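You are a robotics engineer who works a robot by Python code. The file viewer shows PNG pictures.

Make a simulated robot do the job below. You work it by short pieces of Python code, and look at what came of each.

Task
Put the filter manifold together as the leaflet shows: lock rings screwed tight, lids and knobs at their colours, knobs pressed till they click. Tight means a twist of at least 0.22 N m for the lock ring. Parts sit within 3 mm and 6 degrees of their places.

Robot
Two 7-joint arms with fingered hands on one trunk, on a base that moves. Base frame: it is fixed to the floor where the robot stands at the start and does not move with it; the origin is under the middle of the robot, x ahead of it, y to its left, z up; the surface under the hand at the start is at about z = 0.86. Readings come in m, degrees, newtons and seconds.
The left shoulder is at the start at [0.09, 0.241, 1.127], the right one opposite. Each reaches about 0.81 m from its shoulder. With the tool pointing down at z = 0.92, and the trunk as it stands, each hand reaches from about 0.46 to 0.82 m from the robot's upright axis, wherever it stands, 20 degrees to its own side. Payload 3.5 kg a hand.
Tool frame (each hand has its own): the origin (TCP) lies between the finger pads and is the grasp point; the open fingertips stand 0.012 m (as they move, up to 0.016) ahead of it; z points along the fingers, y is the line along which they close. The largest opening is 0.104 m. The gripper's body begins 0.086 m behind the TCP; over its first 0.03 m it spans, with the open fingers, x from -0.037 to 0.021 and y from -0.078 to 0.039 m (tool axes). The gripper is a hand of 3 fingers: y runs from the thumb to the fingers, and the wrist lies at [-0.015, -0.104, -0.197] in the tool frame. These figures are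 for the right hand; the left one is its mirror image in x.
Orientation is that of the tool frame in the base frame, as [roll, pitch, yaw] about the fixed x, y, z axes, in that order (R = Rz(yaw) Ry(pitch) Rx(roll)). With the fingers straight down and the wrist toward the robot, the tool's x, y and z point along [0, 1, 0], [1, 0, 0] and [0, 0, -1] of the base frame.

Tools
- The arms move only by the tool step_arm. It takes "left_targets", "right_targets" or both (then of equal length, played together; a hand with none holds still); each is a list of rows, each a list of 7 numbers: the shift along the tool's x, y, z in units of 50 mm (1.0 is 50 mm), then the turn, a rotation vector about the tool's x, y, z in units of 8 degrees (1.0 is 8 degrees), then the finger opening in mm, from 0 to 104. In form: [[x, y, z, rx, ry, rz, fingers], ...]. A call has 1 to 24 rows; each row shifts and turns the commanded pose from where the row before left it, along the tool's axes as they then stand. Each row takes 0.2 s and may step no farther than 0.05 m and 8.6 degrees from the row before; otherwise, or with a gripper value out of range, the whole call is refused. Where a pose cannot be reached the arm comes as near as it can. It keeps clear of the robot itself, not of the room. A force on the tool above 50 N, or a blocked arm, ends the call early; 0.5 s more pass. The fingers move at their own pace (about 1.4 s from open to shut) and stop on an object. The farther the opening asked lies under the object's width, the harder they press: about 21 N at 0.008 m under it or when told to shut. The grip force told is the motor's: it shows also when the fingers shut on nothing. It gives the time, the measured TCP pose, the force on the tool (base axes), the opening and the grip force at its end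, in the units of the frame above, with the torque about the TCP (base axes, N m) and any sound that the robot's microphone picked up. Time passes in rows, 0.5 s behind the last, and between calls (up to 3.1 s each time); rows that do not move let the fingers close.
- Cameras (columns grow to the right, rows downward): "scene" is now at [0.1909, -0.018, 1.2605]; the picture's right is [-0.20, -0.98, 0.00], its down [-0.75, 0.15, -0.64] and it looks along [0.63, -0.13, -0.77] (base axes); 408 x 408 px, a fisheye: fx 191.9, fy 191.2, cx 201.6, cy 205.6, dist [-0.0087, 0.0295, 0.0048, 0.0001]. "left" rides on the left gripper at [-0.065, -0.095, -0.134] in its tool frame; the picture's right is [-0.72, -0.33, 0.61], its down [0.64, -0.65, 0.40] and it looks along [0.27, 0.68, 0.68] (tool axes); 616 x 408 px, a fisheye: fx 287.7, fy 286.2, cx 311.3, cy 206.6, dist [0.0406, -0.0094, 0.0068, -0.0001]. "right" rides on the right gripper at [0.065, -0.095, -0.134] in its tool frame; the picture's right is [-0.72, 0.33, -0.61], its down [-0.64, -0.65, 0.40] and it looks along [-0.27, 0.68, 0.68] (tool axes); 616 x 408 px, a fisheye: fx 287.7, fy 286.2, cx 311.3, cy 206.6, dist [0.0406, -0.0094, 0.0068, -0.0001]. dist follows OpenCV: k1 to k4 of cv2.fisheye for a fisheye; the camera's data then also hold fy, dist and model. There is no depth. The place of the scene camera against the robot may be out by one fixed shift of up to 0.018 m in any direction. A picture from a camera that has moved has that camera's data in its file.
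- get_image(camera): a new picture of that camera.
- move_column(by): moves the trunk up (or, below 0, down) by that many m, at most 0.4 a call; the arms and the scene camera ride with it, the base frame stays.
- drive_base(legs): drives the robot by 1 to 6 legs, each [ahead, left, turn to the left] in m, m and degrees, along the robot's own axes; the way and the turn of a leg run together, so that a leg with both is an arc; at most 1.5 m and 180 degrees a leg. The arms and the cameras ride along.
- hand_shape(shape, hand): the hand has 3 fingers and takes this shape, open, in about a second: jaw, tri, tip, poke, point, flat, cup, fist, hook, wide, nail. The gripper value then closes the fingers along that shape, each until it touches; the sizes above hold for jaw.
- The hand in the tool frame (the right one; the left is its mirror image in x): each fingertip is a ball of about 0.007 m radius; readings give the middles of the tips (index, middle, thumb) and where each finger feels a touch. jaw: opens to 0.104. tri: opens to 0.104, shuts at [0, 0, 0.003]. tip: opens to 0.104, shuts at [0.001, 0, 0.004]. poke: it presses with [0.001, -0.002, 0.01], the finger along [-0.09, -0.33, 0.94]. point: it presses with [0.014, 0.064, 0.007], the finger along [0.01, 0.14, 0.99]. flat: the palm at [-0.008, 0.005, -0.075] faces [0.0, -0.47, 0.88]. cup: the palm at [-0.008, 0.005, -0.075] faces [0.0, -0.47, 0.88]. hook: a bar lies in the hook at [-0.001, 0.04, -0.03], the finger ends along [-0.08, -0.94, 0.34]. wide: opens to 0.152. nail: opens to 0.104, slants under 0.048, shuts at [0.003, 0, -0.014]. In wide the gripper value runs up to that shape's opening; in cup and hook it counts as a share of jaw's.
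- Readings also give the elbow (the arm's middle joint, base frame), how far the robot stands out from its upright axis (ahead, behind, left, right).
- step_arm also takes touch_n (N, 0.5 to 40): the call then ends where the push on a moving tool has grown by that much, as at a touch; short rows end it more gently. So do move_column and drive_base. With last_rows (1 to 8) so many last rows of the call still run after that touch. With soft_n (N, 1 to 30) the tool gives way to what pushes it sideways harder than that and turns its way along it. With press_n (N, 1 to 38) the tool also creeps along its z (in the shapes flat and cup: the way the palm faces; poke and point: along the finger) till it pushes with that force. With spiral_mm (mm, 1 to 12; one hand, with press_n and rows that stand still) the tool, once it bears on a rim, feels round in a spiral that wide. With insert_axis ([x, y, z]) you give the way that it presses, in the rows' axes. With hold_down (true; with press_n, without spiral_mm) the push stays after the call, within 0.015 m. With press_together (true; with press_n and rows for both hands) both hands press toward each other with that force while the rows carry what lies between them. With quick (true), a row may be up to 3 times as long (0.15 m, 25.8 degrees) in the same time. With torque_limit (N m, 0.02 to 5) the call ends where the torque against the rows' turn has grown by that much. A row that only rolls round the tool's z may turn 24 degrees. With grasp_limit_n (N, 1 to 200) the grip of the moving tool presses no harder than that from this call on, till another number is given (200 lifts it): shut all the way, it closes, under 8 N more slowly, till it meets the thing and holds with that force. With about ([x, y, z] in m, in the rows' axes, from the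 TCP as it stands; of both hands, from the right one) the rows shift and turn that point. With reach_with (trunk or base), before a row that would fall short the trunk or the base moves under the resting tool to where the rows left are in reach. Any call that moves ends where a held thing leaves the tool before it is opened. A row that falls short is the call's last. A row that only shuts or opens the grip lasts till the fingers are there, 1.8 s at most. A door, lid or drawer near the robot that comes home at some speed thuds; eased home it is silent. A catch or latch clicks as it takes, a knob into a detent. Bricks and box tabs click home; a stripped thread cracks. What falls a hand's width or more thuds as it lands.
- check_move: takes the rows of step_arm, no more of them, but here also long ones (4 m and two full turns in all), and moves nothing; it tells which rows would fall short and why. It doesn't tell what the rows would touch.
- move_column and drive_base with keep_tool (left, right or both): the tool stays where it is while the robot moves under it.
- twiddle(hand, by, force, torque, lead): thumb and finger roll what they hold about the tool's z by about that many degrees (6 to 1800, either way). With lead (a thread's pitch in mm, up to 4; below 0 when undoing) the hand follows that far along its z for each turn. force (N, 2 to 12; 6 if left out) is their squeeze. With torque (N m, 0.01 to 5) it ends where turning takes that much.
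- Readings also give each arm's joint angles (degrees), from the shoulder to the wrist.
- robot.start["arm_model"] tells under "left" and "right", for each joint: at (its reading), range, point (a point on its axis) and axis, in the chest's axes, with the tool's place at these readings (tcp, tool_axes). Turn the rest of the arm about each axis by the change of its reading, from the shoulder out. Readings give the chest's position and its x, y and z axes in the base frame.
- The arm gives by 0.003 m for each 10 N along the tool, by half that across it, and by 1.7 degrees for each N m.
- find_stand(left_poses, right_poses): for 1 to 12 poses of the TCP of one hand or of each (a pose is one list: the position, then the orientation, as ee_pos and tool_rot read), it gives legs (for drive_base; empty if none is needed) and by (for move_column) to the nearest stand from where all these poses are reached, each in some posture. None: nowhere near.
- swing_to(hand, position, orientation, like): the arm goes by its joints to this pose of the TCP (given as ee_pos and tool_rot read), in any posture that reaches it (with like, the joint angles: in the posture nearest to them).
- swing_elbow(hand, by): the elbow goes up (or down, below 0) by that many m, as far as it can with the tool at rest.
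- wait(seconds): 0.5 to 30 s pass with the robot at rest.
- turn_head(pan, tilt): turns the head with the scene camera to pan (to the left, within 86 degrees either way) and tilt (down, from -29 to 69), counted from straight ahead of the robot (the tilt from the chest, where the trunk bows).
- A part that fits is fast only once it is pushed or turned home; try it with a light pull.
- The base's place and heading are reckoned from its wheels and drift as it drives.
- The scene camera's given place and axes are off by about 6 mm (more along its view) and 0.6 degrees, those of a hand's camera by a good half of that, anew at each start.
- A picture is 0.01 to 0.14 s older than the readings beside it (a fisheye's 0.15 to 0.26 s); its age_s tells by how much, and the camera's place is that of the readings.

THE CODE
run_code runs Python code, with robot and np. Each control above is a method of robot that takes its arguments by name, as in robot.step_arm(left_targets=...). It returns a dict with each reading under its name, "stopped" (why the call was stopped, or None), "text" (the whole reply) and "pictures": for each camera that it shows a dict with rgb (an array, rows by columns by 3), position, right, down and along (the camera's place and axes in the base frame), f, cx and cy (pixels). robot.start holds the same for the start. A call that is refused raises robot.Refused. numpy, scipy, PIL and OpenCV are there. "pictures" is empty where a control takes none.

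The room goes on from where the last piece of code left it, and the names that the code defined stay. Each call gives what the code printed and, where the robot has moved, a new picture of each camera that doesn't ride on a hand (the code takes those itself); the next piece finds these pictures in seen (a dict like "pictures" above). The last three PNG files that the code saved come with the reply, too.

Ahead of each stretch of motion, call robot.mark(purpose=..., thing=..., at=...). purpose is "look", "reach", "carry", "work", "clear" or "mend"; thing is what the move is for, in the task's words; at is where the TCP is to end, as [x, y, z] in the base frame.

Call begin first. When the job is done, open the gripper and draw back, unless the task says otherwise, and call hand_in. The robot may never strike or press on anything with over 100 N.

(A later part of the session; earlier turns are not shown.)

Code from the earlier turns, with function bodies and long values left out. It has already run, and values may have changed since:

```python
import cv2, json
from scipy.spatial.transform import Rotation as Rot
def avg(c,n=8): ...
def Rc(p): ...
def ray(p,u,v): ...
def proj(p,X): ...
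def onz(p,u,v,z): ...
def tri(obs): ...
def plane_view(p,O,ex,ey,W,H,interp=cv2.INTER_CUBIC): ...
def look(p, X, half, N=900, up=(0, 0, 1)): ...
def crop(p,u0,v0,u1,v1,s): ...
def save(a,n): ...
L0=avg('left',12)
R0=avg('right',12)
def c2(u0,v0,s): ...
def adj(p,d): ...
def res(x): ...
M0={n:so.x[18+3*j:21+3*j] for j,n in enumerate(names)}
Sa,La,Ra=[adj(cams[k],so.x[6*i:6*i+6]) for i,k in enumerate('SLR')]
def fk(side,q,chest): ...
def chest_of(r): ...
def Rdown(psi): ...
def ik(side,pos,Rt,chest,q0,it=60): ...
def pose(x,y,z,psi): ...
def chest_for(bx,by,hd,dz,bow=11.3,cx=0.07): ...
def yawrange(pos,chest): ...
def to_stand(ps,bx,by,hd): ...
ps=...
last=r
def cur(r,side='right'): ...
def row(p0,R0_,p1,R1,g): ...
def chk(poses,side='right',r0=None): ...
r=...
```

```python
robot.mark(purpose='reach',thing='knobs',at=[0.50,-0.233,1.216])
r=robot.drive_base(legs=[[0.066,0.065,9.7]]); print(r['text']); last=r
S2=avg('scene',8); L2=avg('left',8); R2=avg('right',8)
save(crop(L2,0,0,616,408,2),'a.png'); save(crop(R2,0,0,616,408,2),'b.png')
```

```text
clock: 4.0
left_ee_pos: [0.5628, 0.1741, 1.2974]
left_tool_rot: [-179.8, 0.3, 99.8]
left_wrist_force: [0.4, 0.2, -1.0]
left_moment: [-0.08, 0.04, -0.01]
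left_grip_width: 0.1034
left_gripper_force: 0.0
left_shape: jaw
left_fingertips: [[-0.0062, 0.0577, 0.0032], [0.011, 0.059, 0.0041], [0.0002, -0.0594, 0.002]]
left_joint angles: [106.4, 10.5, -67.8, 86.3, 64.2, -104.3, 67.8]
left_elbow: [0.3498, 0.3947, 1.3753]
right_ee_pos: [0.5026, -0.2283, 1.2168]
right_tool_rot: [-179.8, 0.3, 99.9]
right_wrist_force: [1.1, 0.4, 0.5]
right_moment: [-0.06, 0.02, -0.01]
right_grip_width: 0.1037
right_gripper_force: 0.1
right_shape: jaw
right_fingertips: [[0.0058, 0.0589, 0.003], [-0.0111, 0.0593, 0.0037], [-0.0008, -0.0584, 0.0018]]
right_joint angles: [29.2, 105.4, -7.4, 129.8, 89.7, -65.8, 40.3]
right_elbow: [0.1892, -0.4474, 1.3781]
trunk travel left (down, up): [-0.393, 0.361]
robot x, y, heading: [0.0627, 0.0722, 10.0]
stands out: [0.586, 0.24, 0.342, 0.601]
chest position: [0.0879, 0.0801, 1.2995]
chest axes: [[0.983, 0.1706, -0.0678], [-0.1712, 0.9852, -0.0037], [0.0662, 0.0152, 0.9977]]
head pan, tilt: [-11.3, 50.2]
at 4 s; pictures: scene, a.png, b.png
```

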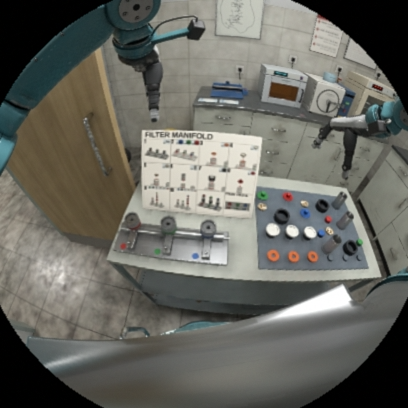

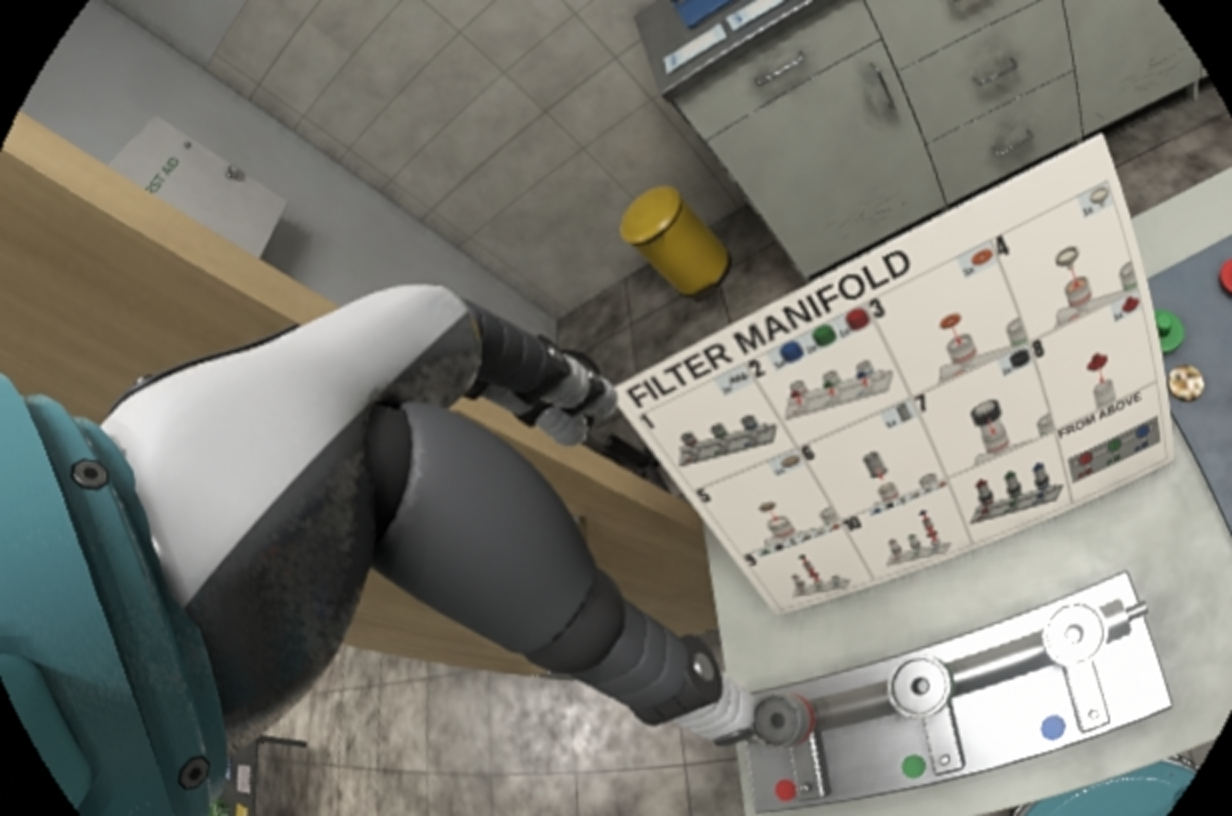

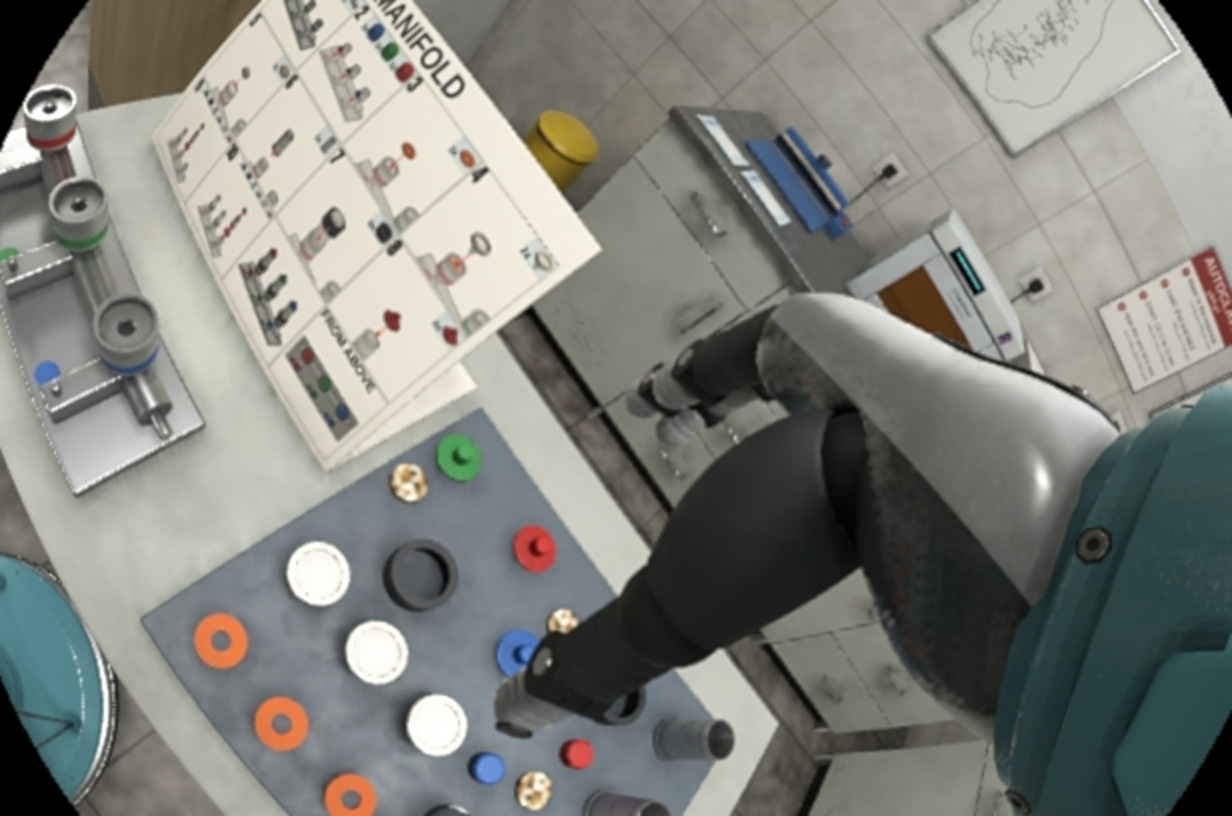

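```python
r=robot.get_image(camera='left'); print(r['text']); print(L2['position'],R2['position'])
L2=avg('left',12); R2=avg('right',12); S2=avg('scene',8)
def rect(p,corners,W,H):
    # corners TL,TR,BR,BL in px
    d=np.array([ray(p,*c) for c in corners]); n=d.mean(0); n/=np.linalg.norm(n)
    a=np.cross(n,[0,0,1]); a/=np.linalg.norm(a); b=np.cross(n,a)
    xy=np.stack([d@a/(d@n),d@b/(d@n)],1).astype(np.float32)
    Hm=cv2.getPerspectiveTransform(np.float32([[0,0],[W,0],[W,H],[0,H]]),xy)
    j,i=np.meshgrid(np.arange(W),np.arange(H)); h=np.stack([j,i,np.ones_like(j)],-1)@Hm.T
    D=n+a*(h[...,0]/h[...,2])[...,None]+b*(h[...,1]/h[...,2])[...,None]
    uv=proj(p,p['position']+D).astype(np.float32)
    return cv2.remap(p['rgb'],uv[...,0],uv[...,1],cv2.INTER_CUBIC)
save(rect(L2,[(307,193),(551,66),(586,229),(389,306)],1400,1030),'a.png')
```

```text
taken
[0.481  0.0938 1.4323] [ 0.3977 -0.1789  1.3515]
at 4 s; pictures: a.png
```

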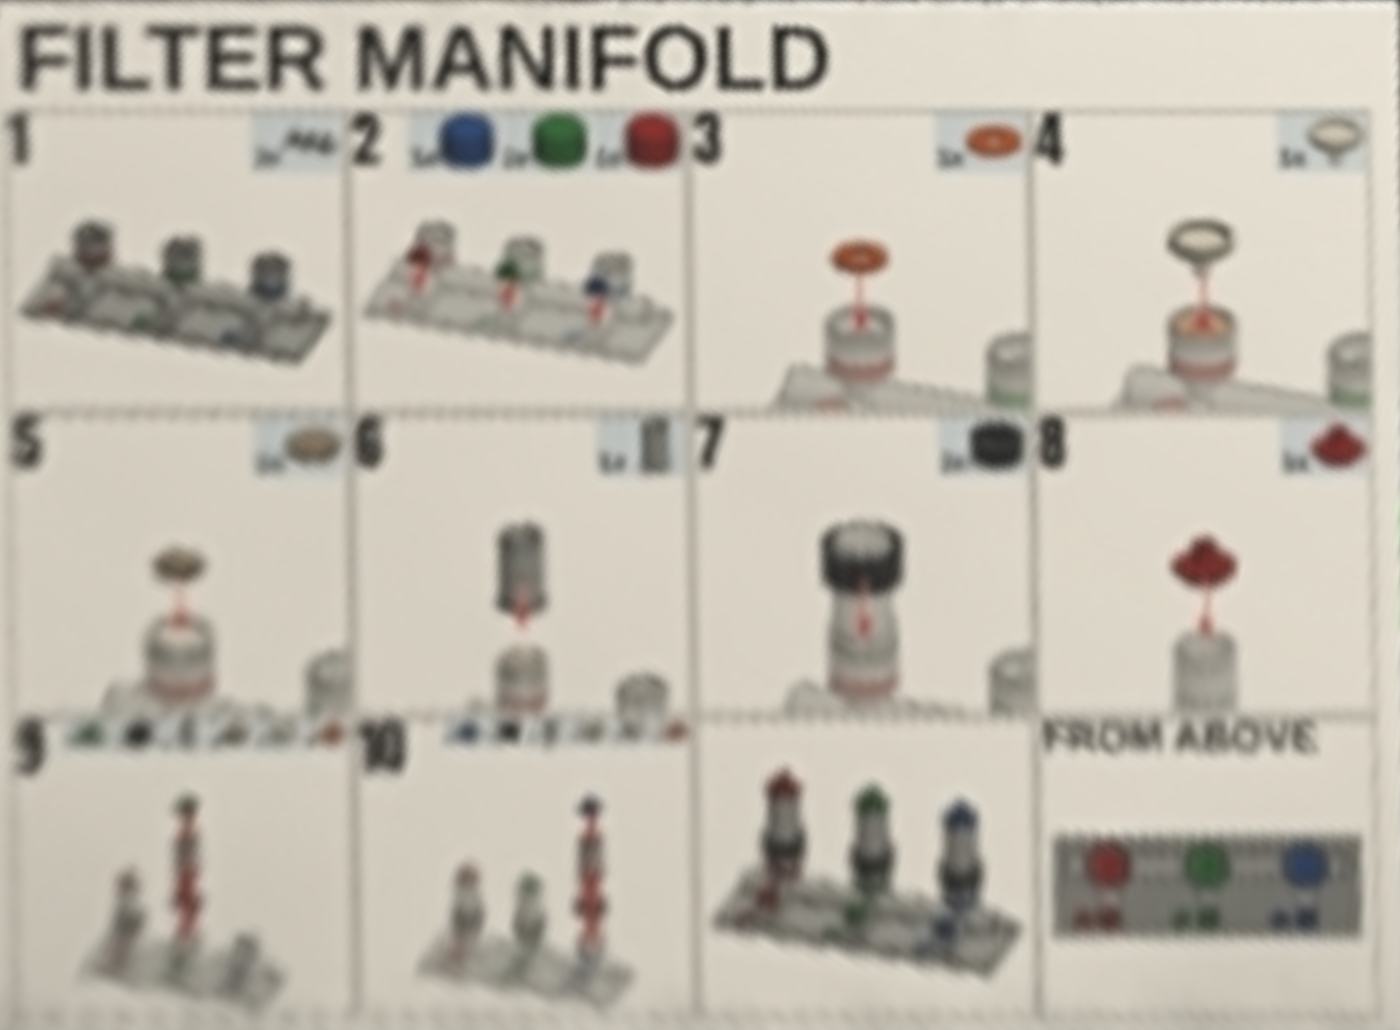

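```python
from scipy.spatial.transform import Slerp
def asR(o): return Rdown(o) if np.isscalar(o) else np.asarray(o)
def path_rows(p0,R0_,g0,wps,v=0.045,w=7.8,blend=0.04,n=None,v_end=0.25,v_start=0.35,acc=0.3):
    Ps=[np.array(p0,float)]+[np.array(q[0],float) for q in wps]
    Rs=[R0_]+[asR(q[1]) for q in wps]; Gs=[g0]+[q[2] for q in wps]
    rv=[np.zeros(3)]
    for a,b in zip(Rs[:-1],Rs[1:]): rv.append(rv[-1]+Rot.from_matrix(b@a.T).as_rotvec())
    # state: pos, segment parameter (for slerp), grip
    K=np.array([[*P_,i,G_] for i,(P_,G_) in enumerate(zip(Ps,Gs))])
    seg=[max(np.linalg.norm(Ps[i+1]-Ps[i]),np.degrees(np.linalg.norm(rv[i+1]-rv[i]))/w*v,1e-5) for i in range(len(wps))]
    pts=[K[0]]
    for i in range(1,len(K)-1):
        ba=min(blend,seg[i-1]*(0.5 if i>1 else 0.6))/seg[i-1]; bb=min(blend,seg[i]*(0.5 if i<len(K)-2 else 0.6))/seg[i]
        A=K[i]+(K[i-1]-K[i])*ba; B=K[i]+(K[i+1]-K[i])*bb
        pts+=list(np.linspace(pts[-1],A,12)[1:])
        for t in np.linspace(0,1,12)[1:]: pts.append((1-t)**2*A+2*t*(1-t)*K[i]+t*t*B)
    pts+=list(np.linspace(pts[-1],K[-1],12)[1:]); pts=np.array(pts)
    sl=Slerp(np.arange(len(Rs)),Rot.from_matrix(np.array(Rs)))
    rr=sl(np.clip(pts[:,3],0,len(Rs)-1))
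    ds=np.maximum(np.linalg.norm(np.diff(pts[:,:3],axis=0),axis=1)/v,np.degrees((rr[1:]*rr[:-1].inv()).magnitude())/w)+1e-7
    s=np.r_[0,np.cumsum(ds)]; Ltot=s[-1]
    N=n or 1
    while True:
        k=np.arange(N); sp=np.minimum(1,np.minimum(v_start+acc*k,v_end+acc*(N-1-k)))
        if sp.sum()>=Ltot: break
        N+=1
    ss=np.cumsum(sp)/sp.sum()*Ltot
    out=np.stack([np.interp(ss,s,pts[:,j]) for j in range(5)],1)
    rows=[]; p,Rm=Ps[0],R0_; poses=[]
    for o in out:
        R1=sl(np.clip(o[3],0,len(Rs)-1)).as_matrix(); rows.append(row(p,Rm,o[:3],R1,np.clip(o[4],0,104))); p,Rm=o[:3],R1; poses.append((p,Rm))
    return rows,poses
G={'right':104.,'left':104.}
LOG=[]
def brief(r,side='right'):
    p,Rm=cur(r,side); e=np.array(r[side+'_tool_rot'])
    known={'stopped','text','pictures','clock','trunk travel left (down, up)','robot x, y, heading','stands out','chest position','chest axes','head pan, tilt'}
    extra={k:v for k,v in r.items() if k not in known and not k.startswith('left_') and not k.startswith('right_')}
    print(f"t={r['clock']} {side} p={p.tolist()} rpy={e.tolist()} F={r[side+'_wrist_force']} M={r[side+'_moment']} w={r[side+'_grip_width']} gf={r[side+'_gripper_force']} stop={r['stopped']}")
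    base=['ee_pos','tool_rot','wrist_force','moment','grip_width','gripper_force','shape','fingertips','joint angles','elbow']
    ex2={k:v for k,v in r.items() if k.startswith(side+'_') and k[len(side)+1:] not in base}
    oth=[l for l in r['text'].split('\n') if l.split(':')[0] not in r]
    if extra or ex2 or oth: print('   ',extra,ex2,oth)
def step(rows,side='right',quiet=False,**kw):
    global last
    r=robot.step_arm(**{side+'_targets':rows},**kw); last=r; G[side]=rows[-1][6]; LOG.append(r['text'])
    if not quiet: brief(r,side)
    return r
def plan(wps,side='right',**pk):
    p,Rm=cur(last,side); return path_rows(p,Rm,G[side],wps,**pk)
def check(rows,side='right'):
    return robot.check_move(**{side+'_targets':rows[:24]})['text'].split('\n')[0]
def go(wps,side='right',pk={},pad=0,**kw):
    rows,_=plan(wps,side,**pk); rows+= [[0,0,0,0,0,0,rows[-1][6]]]*pad
    if len(rows)>24: raise Exception(f'{len(rows)} rows')
    c=check(rows,side)
    if 'every row' not in c: raise Exception(c)
    return step(rows,side,**kw)
def cam_at(side,pos,Rm):
    base=dict(L0 if side=='left' else R0); p0,R0_=cur(robot.start,side)
    base['position']=pos+Rm@R0_.T@(base['position']-p0)
    for k in ['right','down','along']: base[k]=Rm@R0_.T@base[k]
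    return base
cl=cam_at('left',np.array([0.42,0.49,0.98]),Rdown(-75)); print(cl['position'])
for X in [(0.53,0.269,0.958),(0.53,0.269,1.13),(0.508,0.146,0.958),(0.488,0.024,0.958),(0.488,0.024,1.13),(0.467,0.28,0.916),(0.424,0.035,0.916)]: print(X,(proj(cl,X)*2).round(0))
rl,_=plan([((0.47,0.42,1.12),-45,104),((0.42,0.49,0.98),-75,104)],'left',blend=0.1); print(len(rl),check(rl,'left'))
rr,_=plan([((0.53,-0.47,1.02),-20,50)],n=len(rl)); print(len(rr),check(rr))
```

```text
[0.33312082 0.56348318 1.11456333]
(0.53, 0.269, 0.958) [476. 287.]
(0.53, 0.269, 1.13) [250. 133.]
(0.508, 0.146, 0.958) [503. 174.]
(0.488, 0.024, 0.958) [522. 101.]
(0.488, 0.024, 1.13) [384. -20.]
(0.467, 0.28, 0.916) [591. 279.]
(0.424, 0.035, 0.916) [603.  93.]
14 every row is in reach
14 every row is in reach
at 4 s; pictures: scene
```

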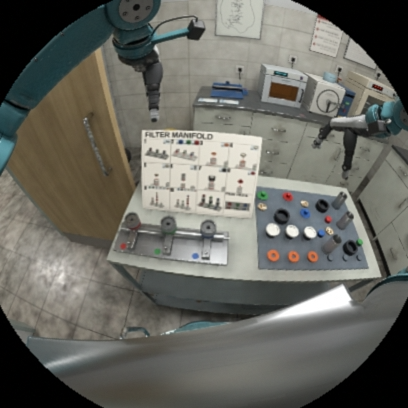

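```python
Rb=Rdown(-50); cpos=np.array([0.345,0.56,1.11])
c0=cam_at('left',np.zeros(3),Rb); d0=ray(c0,410,170); d1=np.array([0.51,0.17,1.0])-cpos; d1/=np.linalg.norm(d1)
ax=np.cross(d0,d1); RL=Rot.from_rotvec(ax/np.linalg.norm(ax)*np.arccos(d0@d1)).as_matrix()@Rb
pL=cpos-cam_at('left',np.zeros(3),RL)['position']; print(pL,RL.round(2),Rot.from_matrix(RL).as_euler('xyz',degrees=True))
print('finger',pL+RL@[0,0.074,0.01],'thumb',pL+RL@[0,-0.068,0.01],'wrist',pL+RL@[0.015,-0.104,-0.197])
cl=cam_at('left',pL,RL)
for X in [(0.53,0.269,0.958),(0.53,0.269,1.13),(0.508,0.146,0.958),(0.488,0.024,0.958),(0.488,0.024,1.13),(0.467,0.28,0.916),(0.424,0.035,0.916)]: print(X,(proj(cl,X)*2).round(0))
rl,_=plan([(pL,RL,104)],'left'); print(len(rl),check(rl,'left'))
```

```text
[0.46990051 0.45226922 1.04795968] [[ 0.86  0.49  0.18]
 [ 0.49 -0.64 -0.59]
 [-0.17  0.59 -0.79]] [143.16344251   9.88899962  29.7195556 ]
finger [0.50765763 0.39872299 1.08378148] thumb [0.43861759 0.49017498 0.99991249] wrist [0.39713283 0.64257064 1.13928456]
(0.53, 0.269, 0.958) [788. 467.]
(0.53, 0.269, 1.13) [642. 236.]
(0.508, 0.146, 0.958) [854. 372.]
(0.488, 0.024, 0.958) [893. 309.]
(0.488, 0.024, 1.13) [801. 151.]
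(0.467, 0.28, 0.916) [901. 506.]
(0.424, 0.035, 0.916) [972. 327.]
13 every row is in reach
at 4 s; pictures: scene
```

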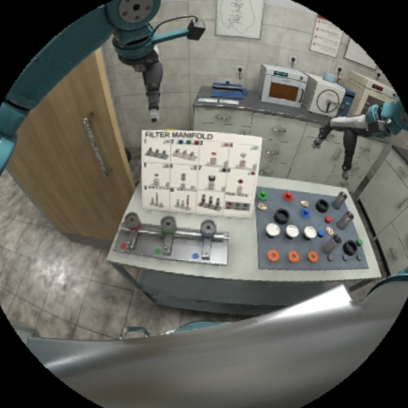

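```python
pL=pL+[0,0.012,0]
rl,_=plan([(pL,RL,104)],'left')
rr,_=plan([((0.522,-0.474,0.985),-45,44)],n=len(rl))
if len(rr)>len(rl): rl,_=plan([(pL,RL,104)],'left',n=len(rr))
print(len(rl),len(rr),robot.check_move(left_targets=rl,right_targets=rr)['text'])
robot.mark(purpose='reach',thing='red knob',at=[0.530,-0.482,0.878])
r=robot.step_arm(left_targets=rl,right_targets=rr); last=r; G['right']=44; print(r['text'])
V={}
def snap(name,c='right',n=6):
    robot.get_image(camera=c)
    p=avg(c,n); p['cam']=c; p['tcp']=cur(last,c) if c!='scene' else None; p['rd']={k:v for k,v in last.items() if k!='pictures'}; V[name]=p; return p
L3=snap('L3','left',10); R3=snap('R3')
save(crop(L3,0,0,616,408,2),'a.png'); save(crop(R3,0,0,616,408,2),'b.png')
```

```text
13 13 every row is in reach
left fingertips at the last pose, as now bent (base frame): [[0.491, 0.418, 1.083], [0.507, 0.425, 1.08], [0.439, 0.497, 1.014]]
right fingertips at the last pose, as now bent (base frame): [[0.565, -0.514, 0.981], [0.554, -0.527, 0.98], [0.478, -0.436, 0.982]]
clock: 7.1
left_ee_pos: [0.4669, 0.4594, 1.0509]
left_tool_rot: [143.2, 9.4, 29.8]
left_wrist_force: [0.5, -0.7, -0.5]
left_moment: [-0.03, -0.02, 0.01]
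left_grip_width: 0.1034
left_gripper_force: 0.1
left_shape: jaw
left_fingertips: [[-0.0062, 0.0577, 0.0032], [0.011, 0.059, 0.0041], [0.0002, -0.0594, 0.002]]
left_joint angles: [41.3, 64.8, -44.6, 75.9, 147.9, -67.3, -83.0]
left_elbow: [0.1224, 0.5951, 1.1926]
right_ee_pos: [0.52, -0.4794, 0.9855]
right_tool_rot: [-179.9, -0.1, 45.0]
right_wrist_force: [0.0, 0.6, 0.1]
right_moment: [0.01, -0.01, -0.01]
right_grip_width: 0.0425
right_gripper_force: 0.0
right_shape: jaw
right_fingertips: [[0.0065, 0.0285, 0.0044], [-0.0116, 0.0281, 0.0039], [-0.0003, -0.0284, 0.0028]]
right_joint angles: [31.2, 99.8, -58.4, 103.9, 46.9, -48.3, 89.0]
right_elbow: [0.1982, -0.4531, 1.3277]
left joints allow a turn about the tool's z of: [100.0, -50.0]
right joints allow a turn about the tool's z of: [140.0, -30.0]
trunk travel left (down, up): [-0.393, 0.361]
robot x, y, heading: [0.0627, 0.0722, 10.0]
stands out: [0.509, 0.24, 0.582, 0.684]
chest position: [0.0859, 0.0754, 1.2976]
chest axes: [[0.9831, 0.1708, -0.0653], [-0.1712, 0.9852, 0.0], [0.0643, 0.0112, 0.9979]]
head pan, tilt: [-11.3, 50.2]
at 7 s; pictures: scene, a.png, b.png
```

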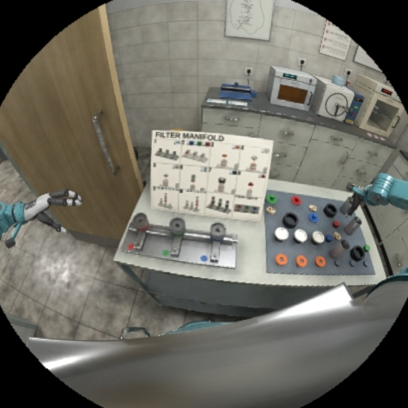

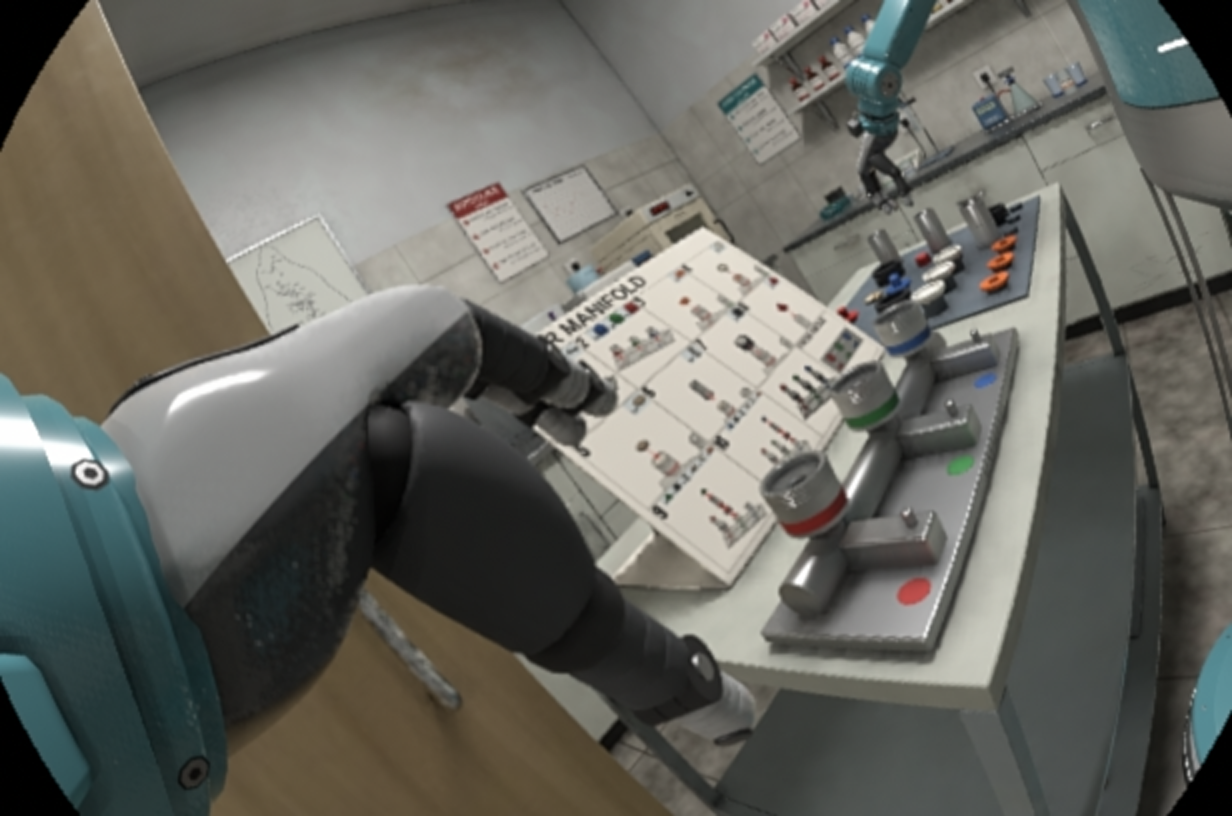

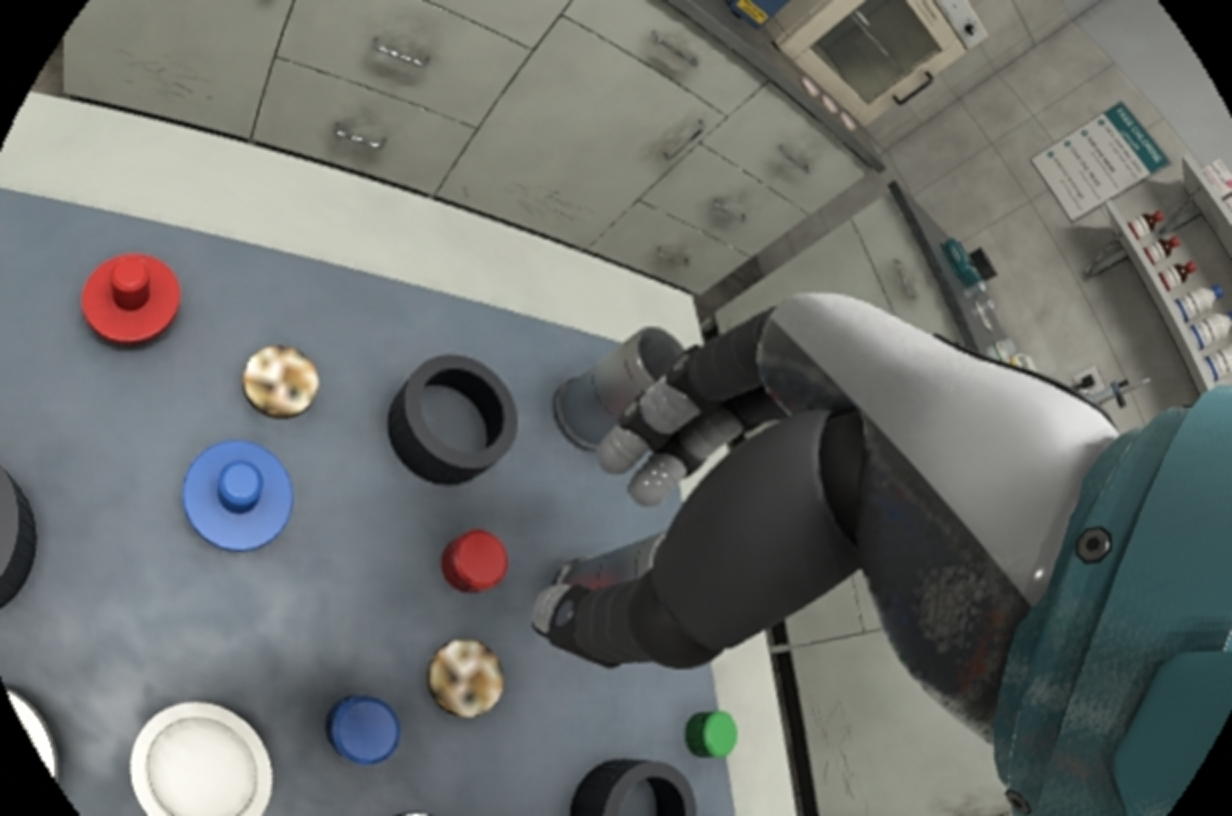

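```python
print(L2['position'],R2['position'],R2['along'])
def tile(ims,cols):
    h=max(i.shape[0] for i in ims); w=max(i.shape[1] for i in ims); rows=(len(ims)+cols-1)//cols
    o=np.zeros((rows*h,cols*w,3),np.uint8)
    for k,i in enumerate(ims): o[(k//cols)*h:(k//cols)*h+i.shape[0],(k%cols)*w:(k%cols)*w+i.shape[1]]=i
    return o
save(tile([look(R3,M0[n]-[0,0,0.005],0.04,440) for n in ['knR','knB','br3','br2','lidR','lidB','ring2','wh3','knG']],3),'a.png')
save(tile([look(L3,X,h,660) for X,h in [((0.52,0.27,0.94),0.07),((0.467,0.28,0.91),0.035),((0.50,0.146,0.94),0.07),((0.47,0.024,0.93),0.07)]],2),'b.png')
save(look(L3,(0.5,-0.4,0.98),0.25,1200),'c.png')
```

```text
[0.481  0.0938 1.4323] [ 0.3977 -0.1789  1.3515] [ 0.7172 -0.1519 -0.6801]
at 7 s; pictures: a.png, b.png, c.png
```

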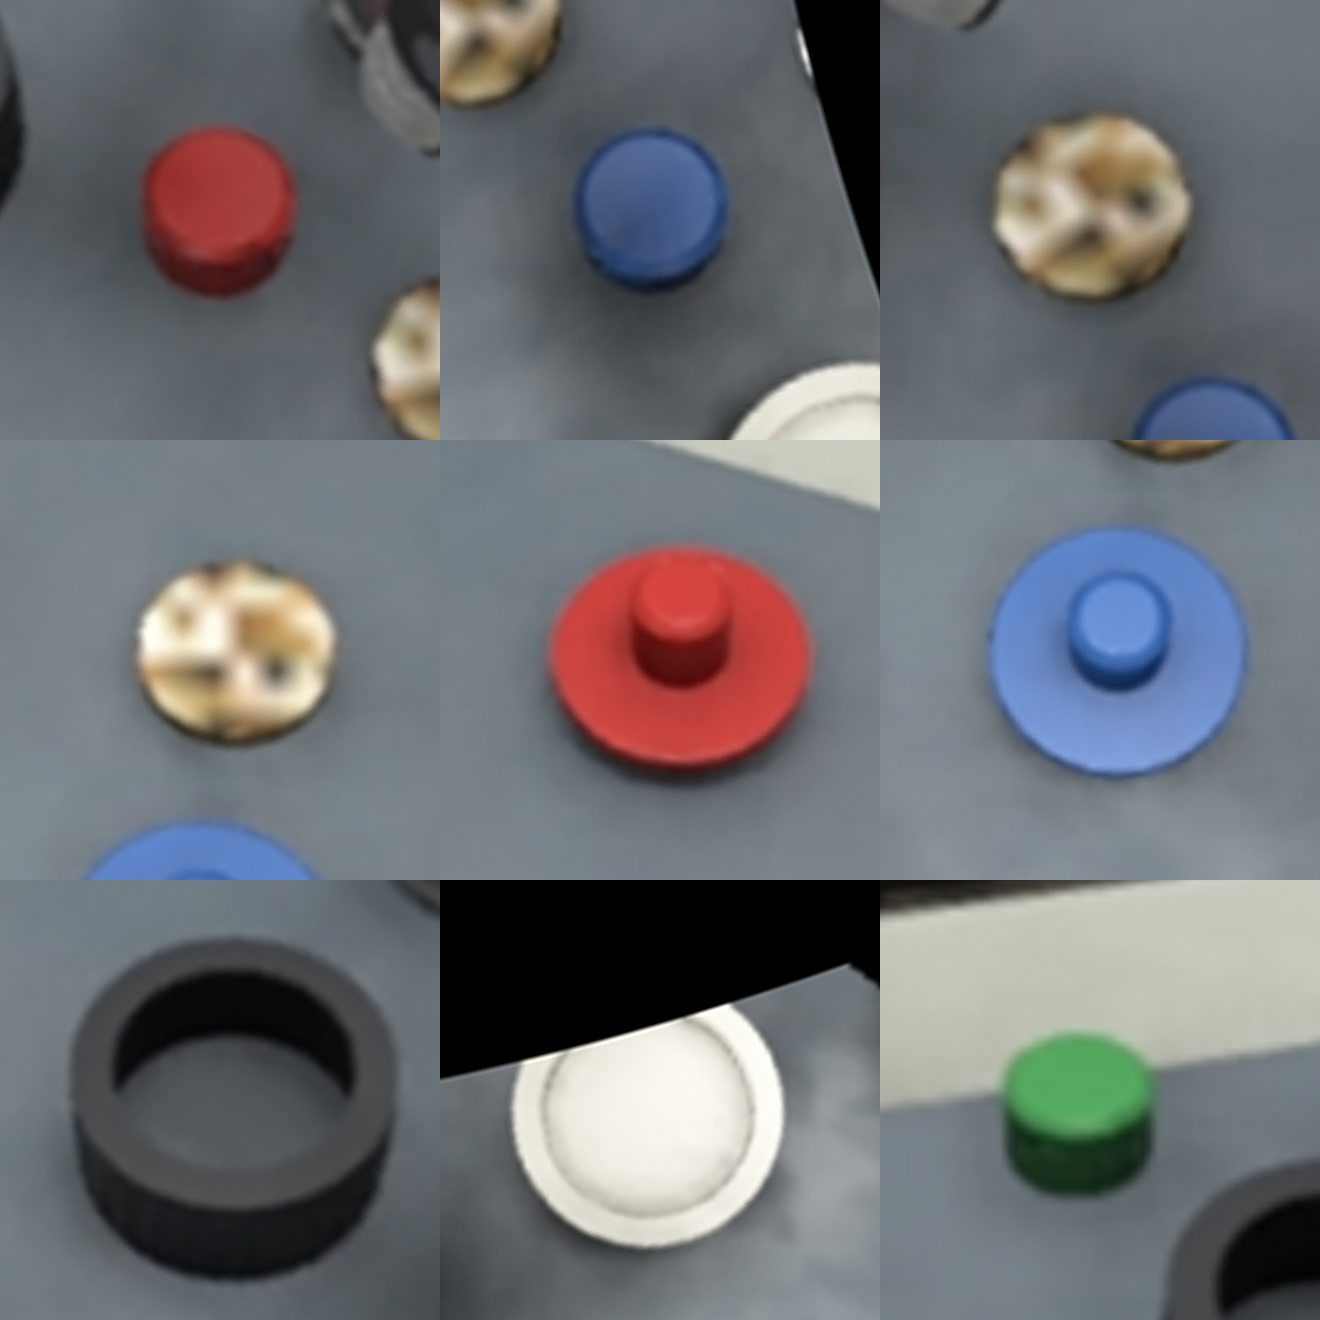

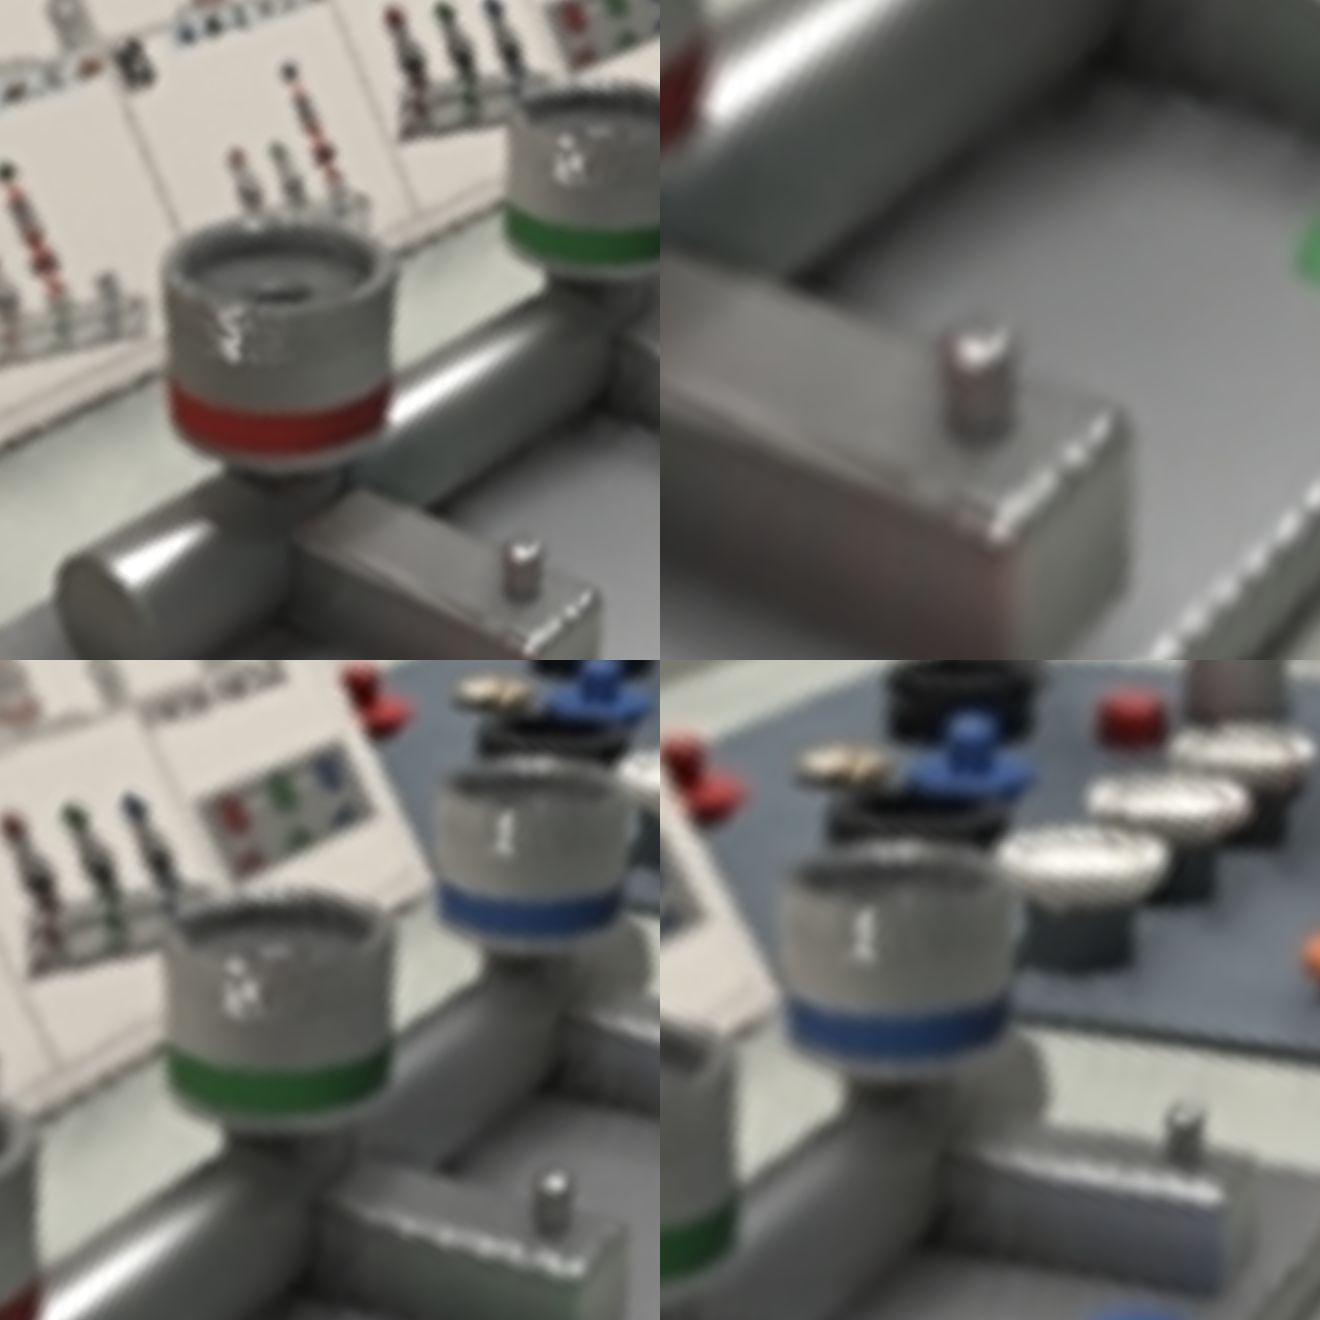

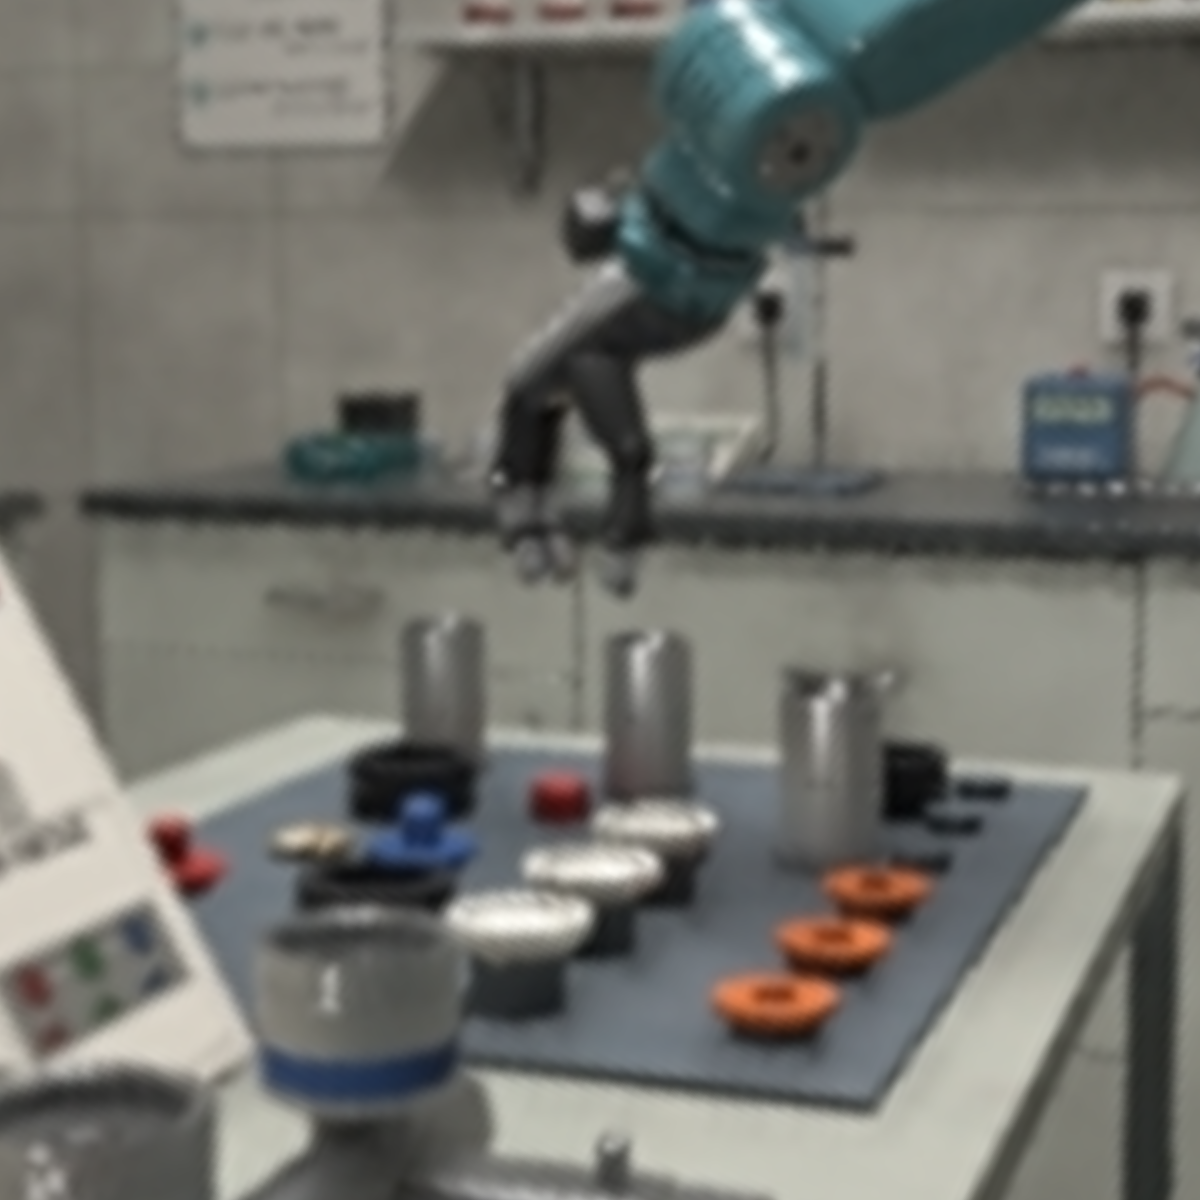

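```python
from scipy.ndimage import map_coordinates, gaussian_filter
import scipy.sparse as sps
for n,p,c in [('R0',R0,'right'),('L0',L0,'left'),('R2',R2,'right'),('L2',L2,'left')]: p['cam']=c; V[n]=p
for n in V: V[n]['grp']={'R0':'pre','L0':'pre','R2':'rock','L2':'rock'}.get(n,None)
D=dict(mat=0.866,kn_r=0.0135,kn_z=0.882,or_r=0.0205,or_z=0.882,or_b=0.877,or_ri=0.007,wh_r=0.0245,wh_z=0.900,wh_b=0.896,wh_ri=0.0185,lid_r=0.0235,lid_z=0.877,lid_b=0.874,lid_kr=0.009,lid_kz=0.893,
       br_r=0.0175,br_z=0.871,ring_r=0.0295,ring_z=0.892,ring_ri=0.0215,tube_r=0.020,tube_z=0.942,tube_fr=0.0235,cup_r=0.0245,cup_z=0.958,cup_ri=0.021,cup_f=0.951,cup_h=0.0055,band_r=0.0245,band_t=0.934,band_b=0.925,dot_r=0.009,plate=0.878,g_r=0.0125,g_z=0.876,pin_r=0.004,pin_z=0.916,pin_b=0.905)
ED=dict(kn=[('kn_r','kn_z','far'),('kn_r','mat','near')],
        orr=[('or_r','or_z','far'),('or_r','or_b','near'),('or_ri','or_z','near')],
        wh=[('wh_r','wh_z','far'),('wh_r','wh_b','near')],
        lid=[('lid_r','lid_z','far'),('lid_r','lid_b','near')],
        br=[('br_r','br_z','far'),('br_r','mat','near')],
        ring=[('ring_r','ring_z','far'),('ring_r','mat','near'),('ring_ri','ring_z','far')],
        tube=[('tube_r','tube_z','far'),('tube_fr','mat','near')],
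        cup=[('band_r','band_t','near'),('band_r','band_b','near'),('cup_r','cup_z','far'),('cup_h','cup_f','all')],
        dot=[('dot_r','plate','all')],pin=[])
O={}
for n,t in [('knR','kn'),('knG','kn'),('knB','kn'),('or1','orr'),('or2','orr'),('or3','orr'),('wh1','wh'),('wh2','wh'),('wh3','wh'),('lidR','lid'),('lidG','lid'),('lidB','lid'),('br1','br'),('br2','br'),('br3','br'),('ring1','ring'),('ring2','ring'),('tube3','tube'),('dotB','dot'),('dotG','dot')]:
    O[n]=dict(t=t,xy=M0[n][:2].copy())
for n,t,xy in [('ring3','ring',(0.386,-0.526)),('tube1','tube',(0.605,-0.578)),('tube2','tube',(0.497,-0.545)),('cupB','cup',M0['holeB'][:2]),('cupG','cup',M0['holeG'][:2]),('cupR','cup',M0['holeR'][:2]),('dotR','dot',(0.469,0.313)),('pinB','pin',M0['pinB'][:2]),('pinG','pin',M0['pinG'][:2]),('pinR','pin',(0.467,0.279))]:
    O[n]=dict(t=t,xy=np.array(xy,float))
HE={'left':np.zeros(6),'right':np.zeros(6)}; GR={'pre':np.zeros(6),'rock':np.zeros(6)}; PV={}
def cal(p,he=None,gr=None,pv=None):
    if p.get('cam') not in HE: return p
    he=HE[p['cam']] if he is None else he
    Rm=Rc(p); u,_,vt=np.linalg.svd(Rm); Rm=u@vt
    pos=p['position']+Rm@he[:3]; Rm=Rm@Rot.from_rotvec(he[3:]).as_matrix()
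    if p.get('grp'):
        g=GR[p['grp']] if gr is None else gr; Rg=Rot.from_rotvec(g[3:]).as_matrix(); c=np.array([0.5,-0.2,0.9])
        pos=c+Rg@(pos-c)+g[:3]; Rm=Rg@Rm
    pv=p.get('pv',np.zeros(6)) if pv is None else pv
    pos=pos+pv[:3]; Rm=Rot.from_rotvec(pv[3:]).as_matrix()@Rm
    q=dict(p); q['position']=pos; q['right'],q['down'],q['along']=Rm.T; return q
def circ(xy,r,z,ph): return np.stack([xy[0]+r*np.cos(ph),xy[1]+r*np.sin(ph),np.full(len(ph),z)],-1)
def arc(p,xy,r,kind,n=40):
    ph=np.linspace(0,2*np.pi,n,endpoint=False); P_=circ(xy,r,0,ph)[:,:2]
    s=((p['position'][:2]-P_)*np.stack([np.cos(ph),np.sin(ph)],1)).sum(1)
    return ph if kind=='all' else ph[s<0] if kind=='far' else ph[s>0]
def overlay(p,objs=None,s=2,box=None):
    q=cal(p); u0,v0,u1,v1=box or (0,0,p['rgb'].shape[1],p['rgb'].shape[0]); im=crop(q,u0,v0,u1,v1,s).copy()
    for n in objs or O:
        o=O[n]
        for rk,zk,kind in ED[o['t']] or [('pin_r','pin_z','all'),('pin_r','pin_b','near')]:
            ph=arc(q,o['xy'],D[rk],kind,32)
            for u,v in proj(q,circ(o['xy'],D[rk],D[zk],ph)):
                cv2.circle(im,(int(((u-u0+.5)*s-.5)*16),int(((v-v0+.5)*s-.5)*16)),12,(255,255,0),-1,cv2.LINE_AA,4)
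    return im
save(overlay(V['R3']),'a.png'); save(overlay(V['L3'],s=5,box=(370,80,540,330)),'b.png'); save(overlay(V['R2'],s=3,box=(0,20,400,408)),'c.png')
```

```text
at 7 s; pictures: a.png, b.png, c.png
```

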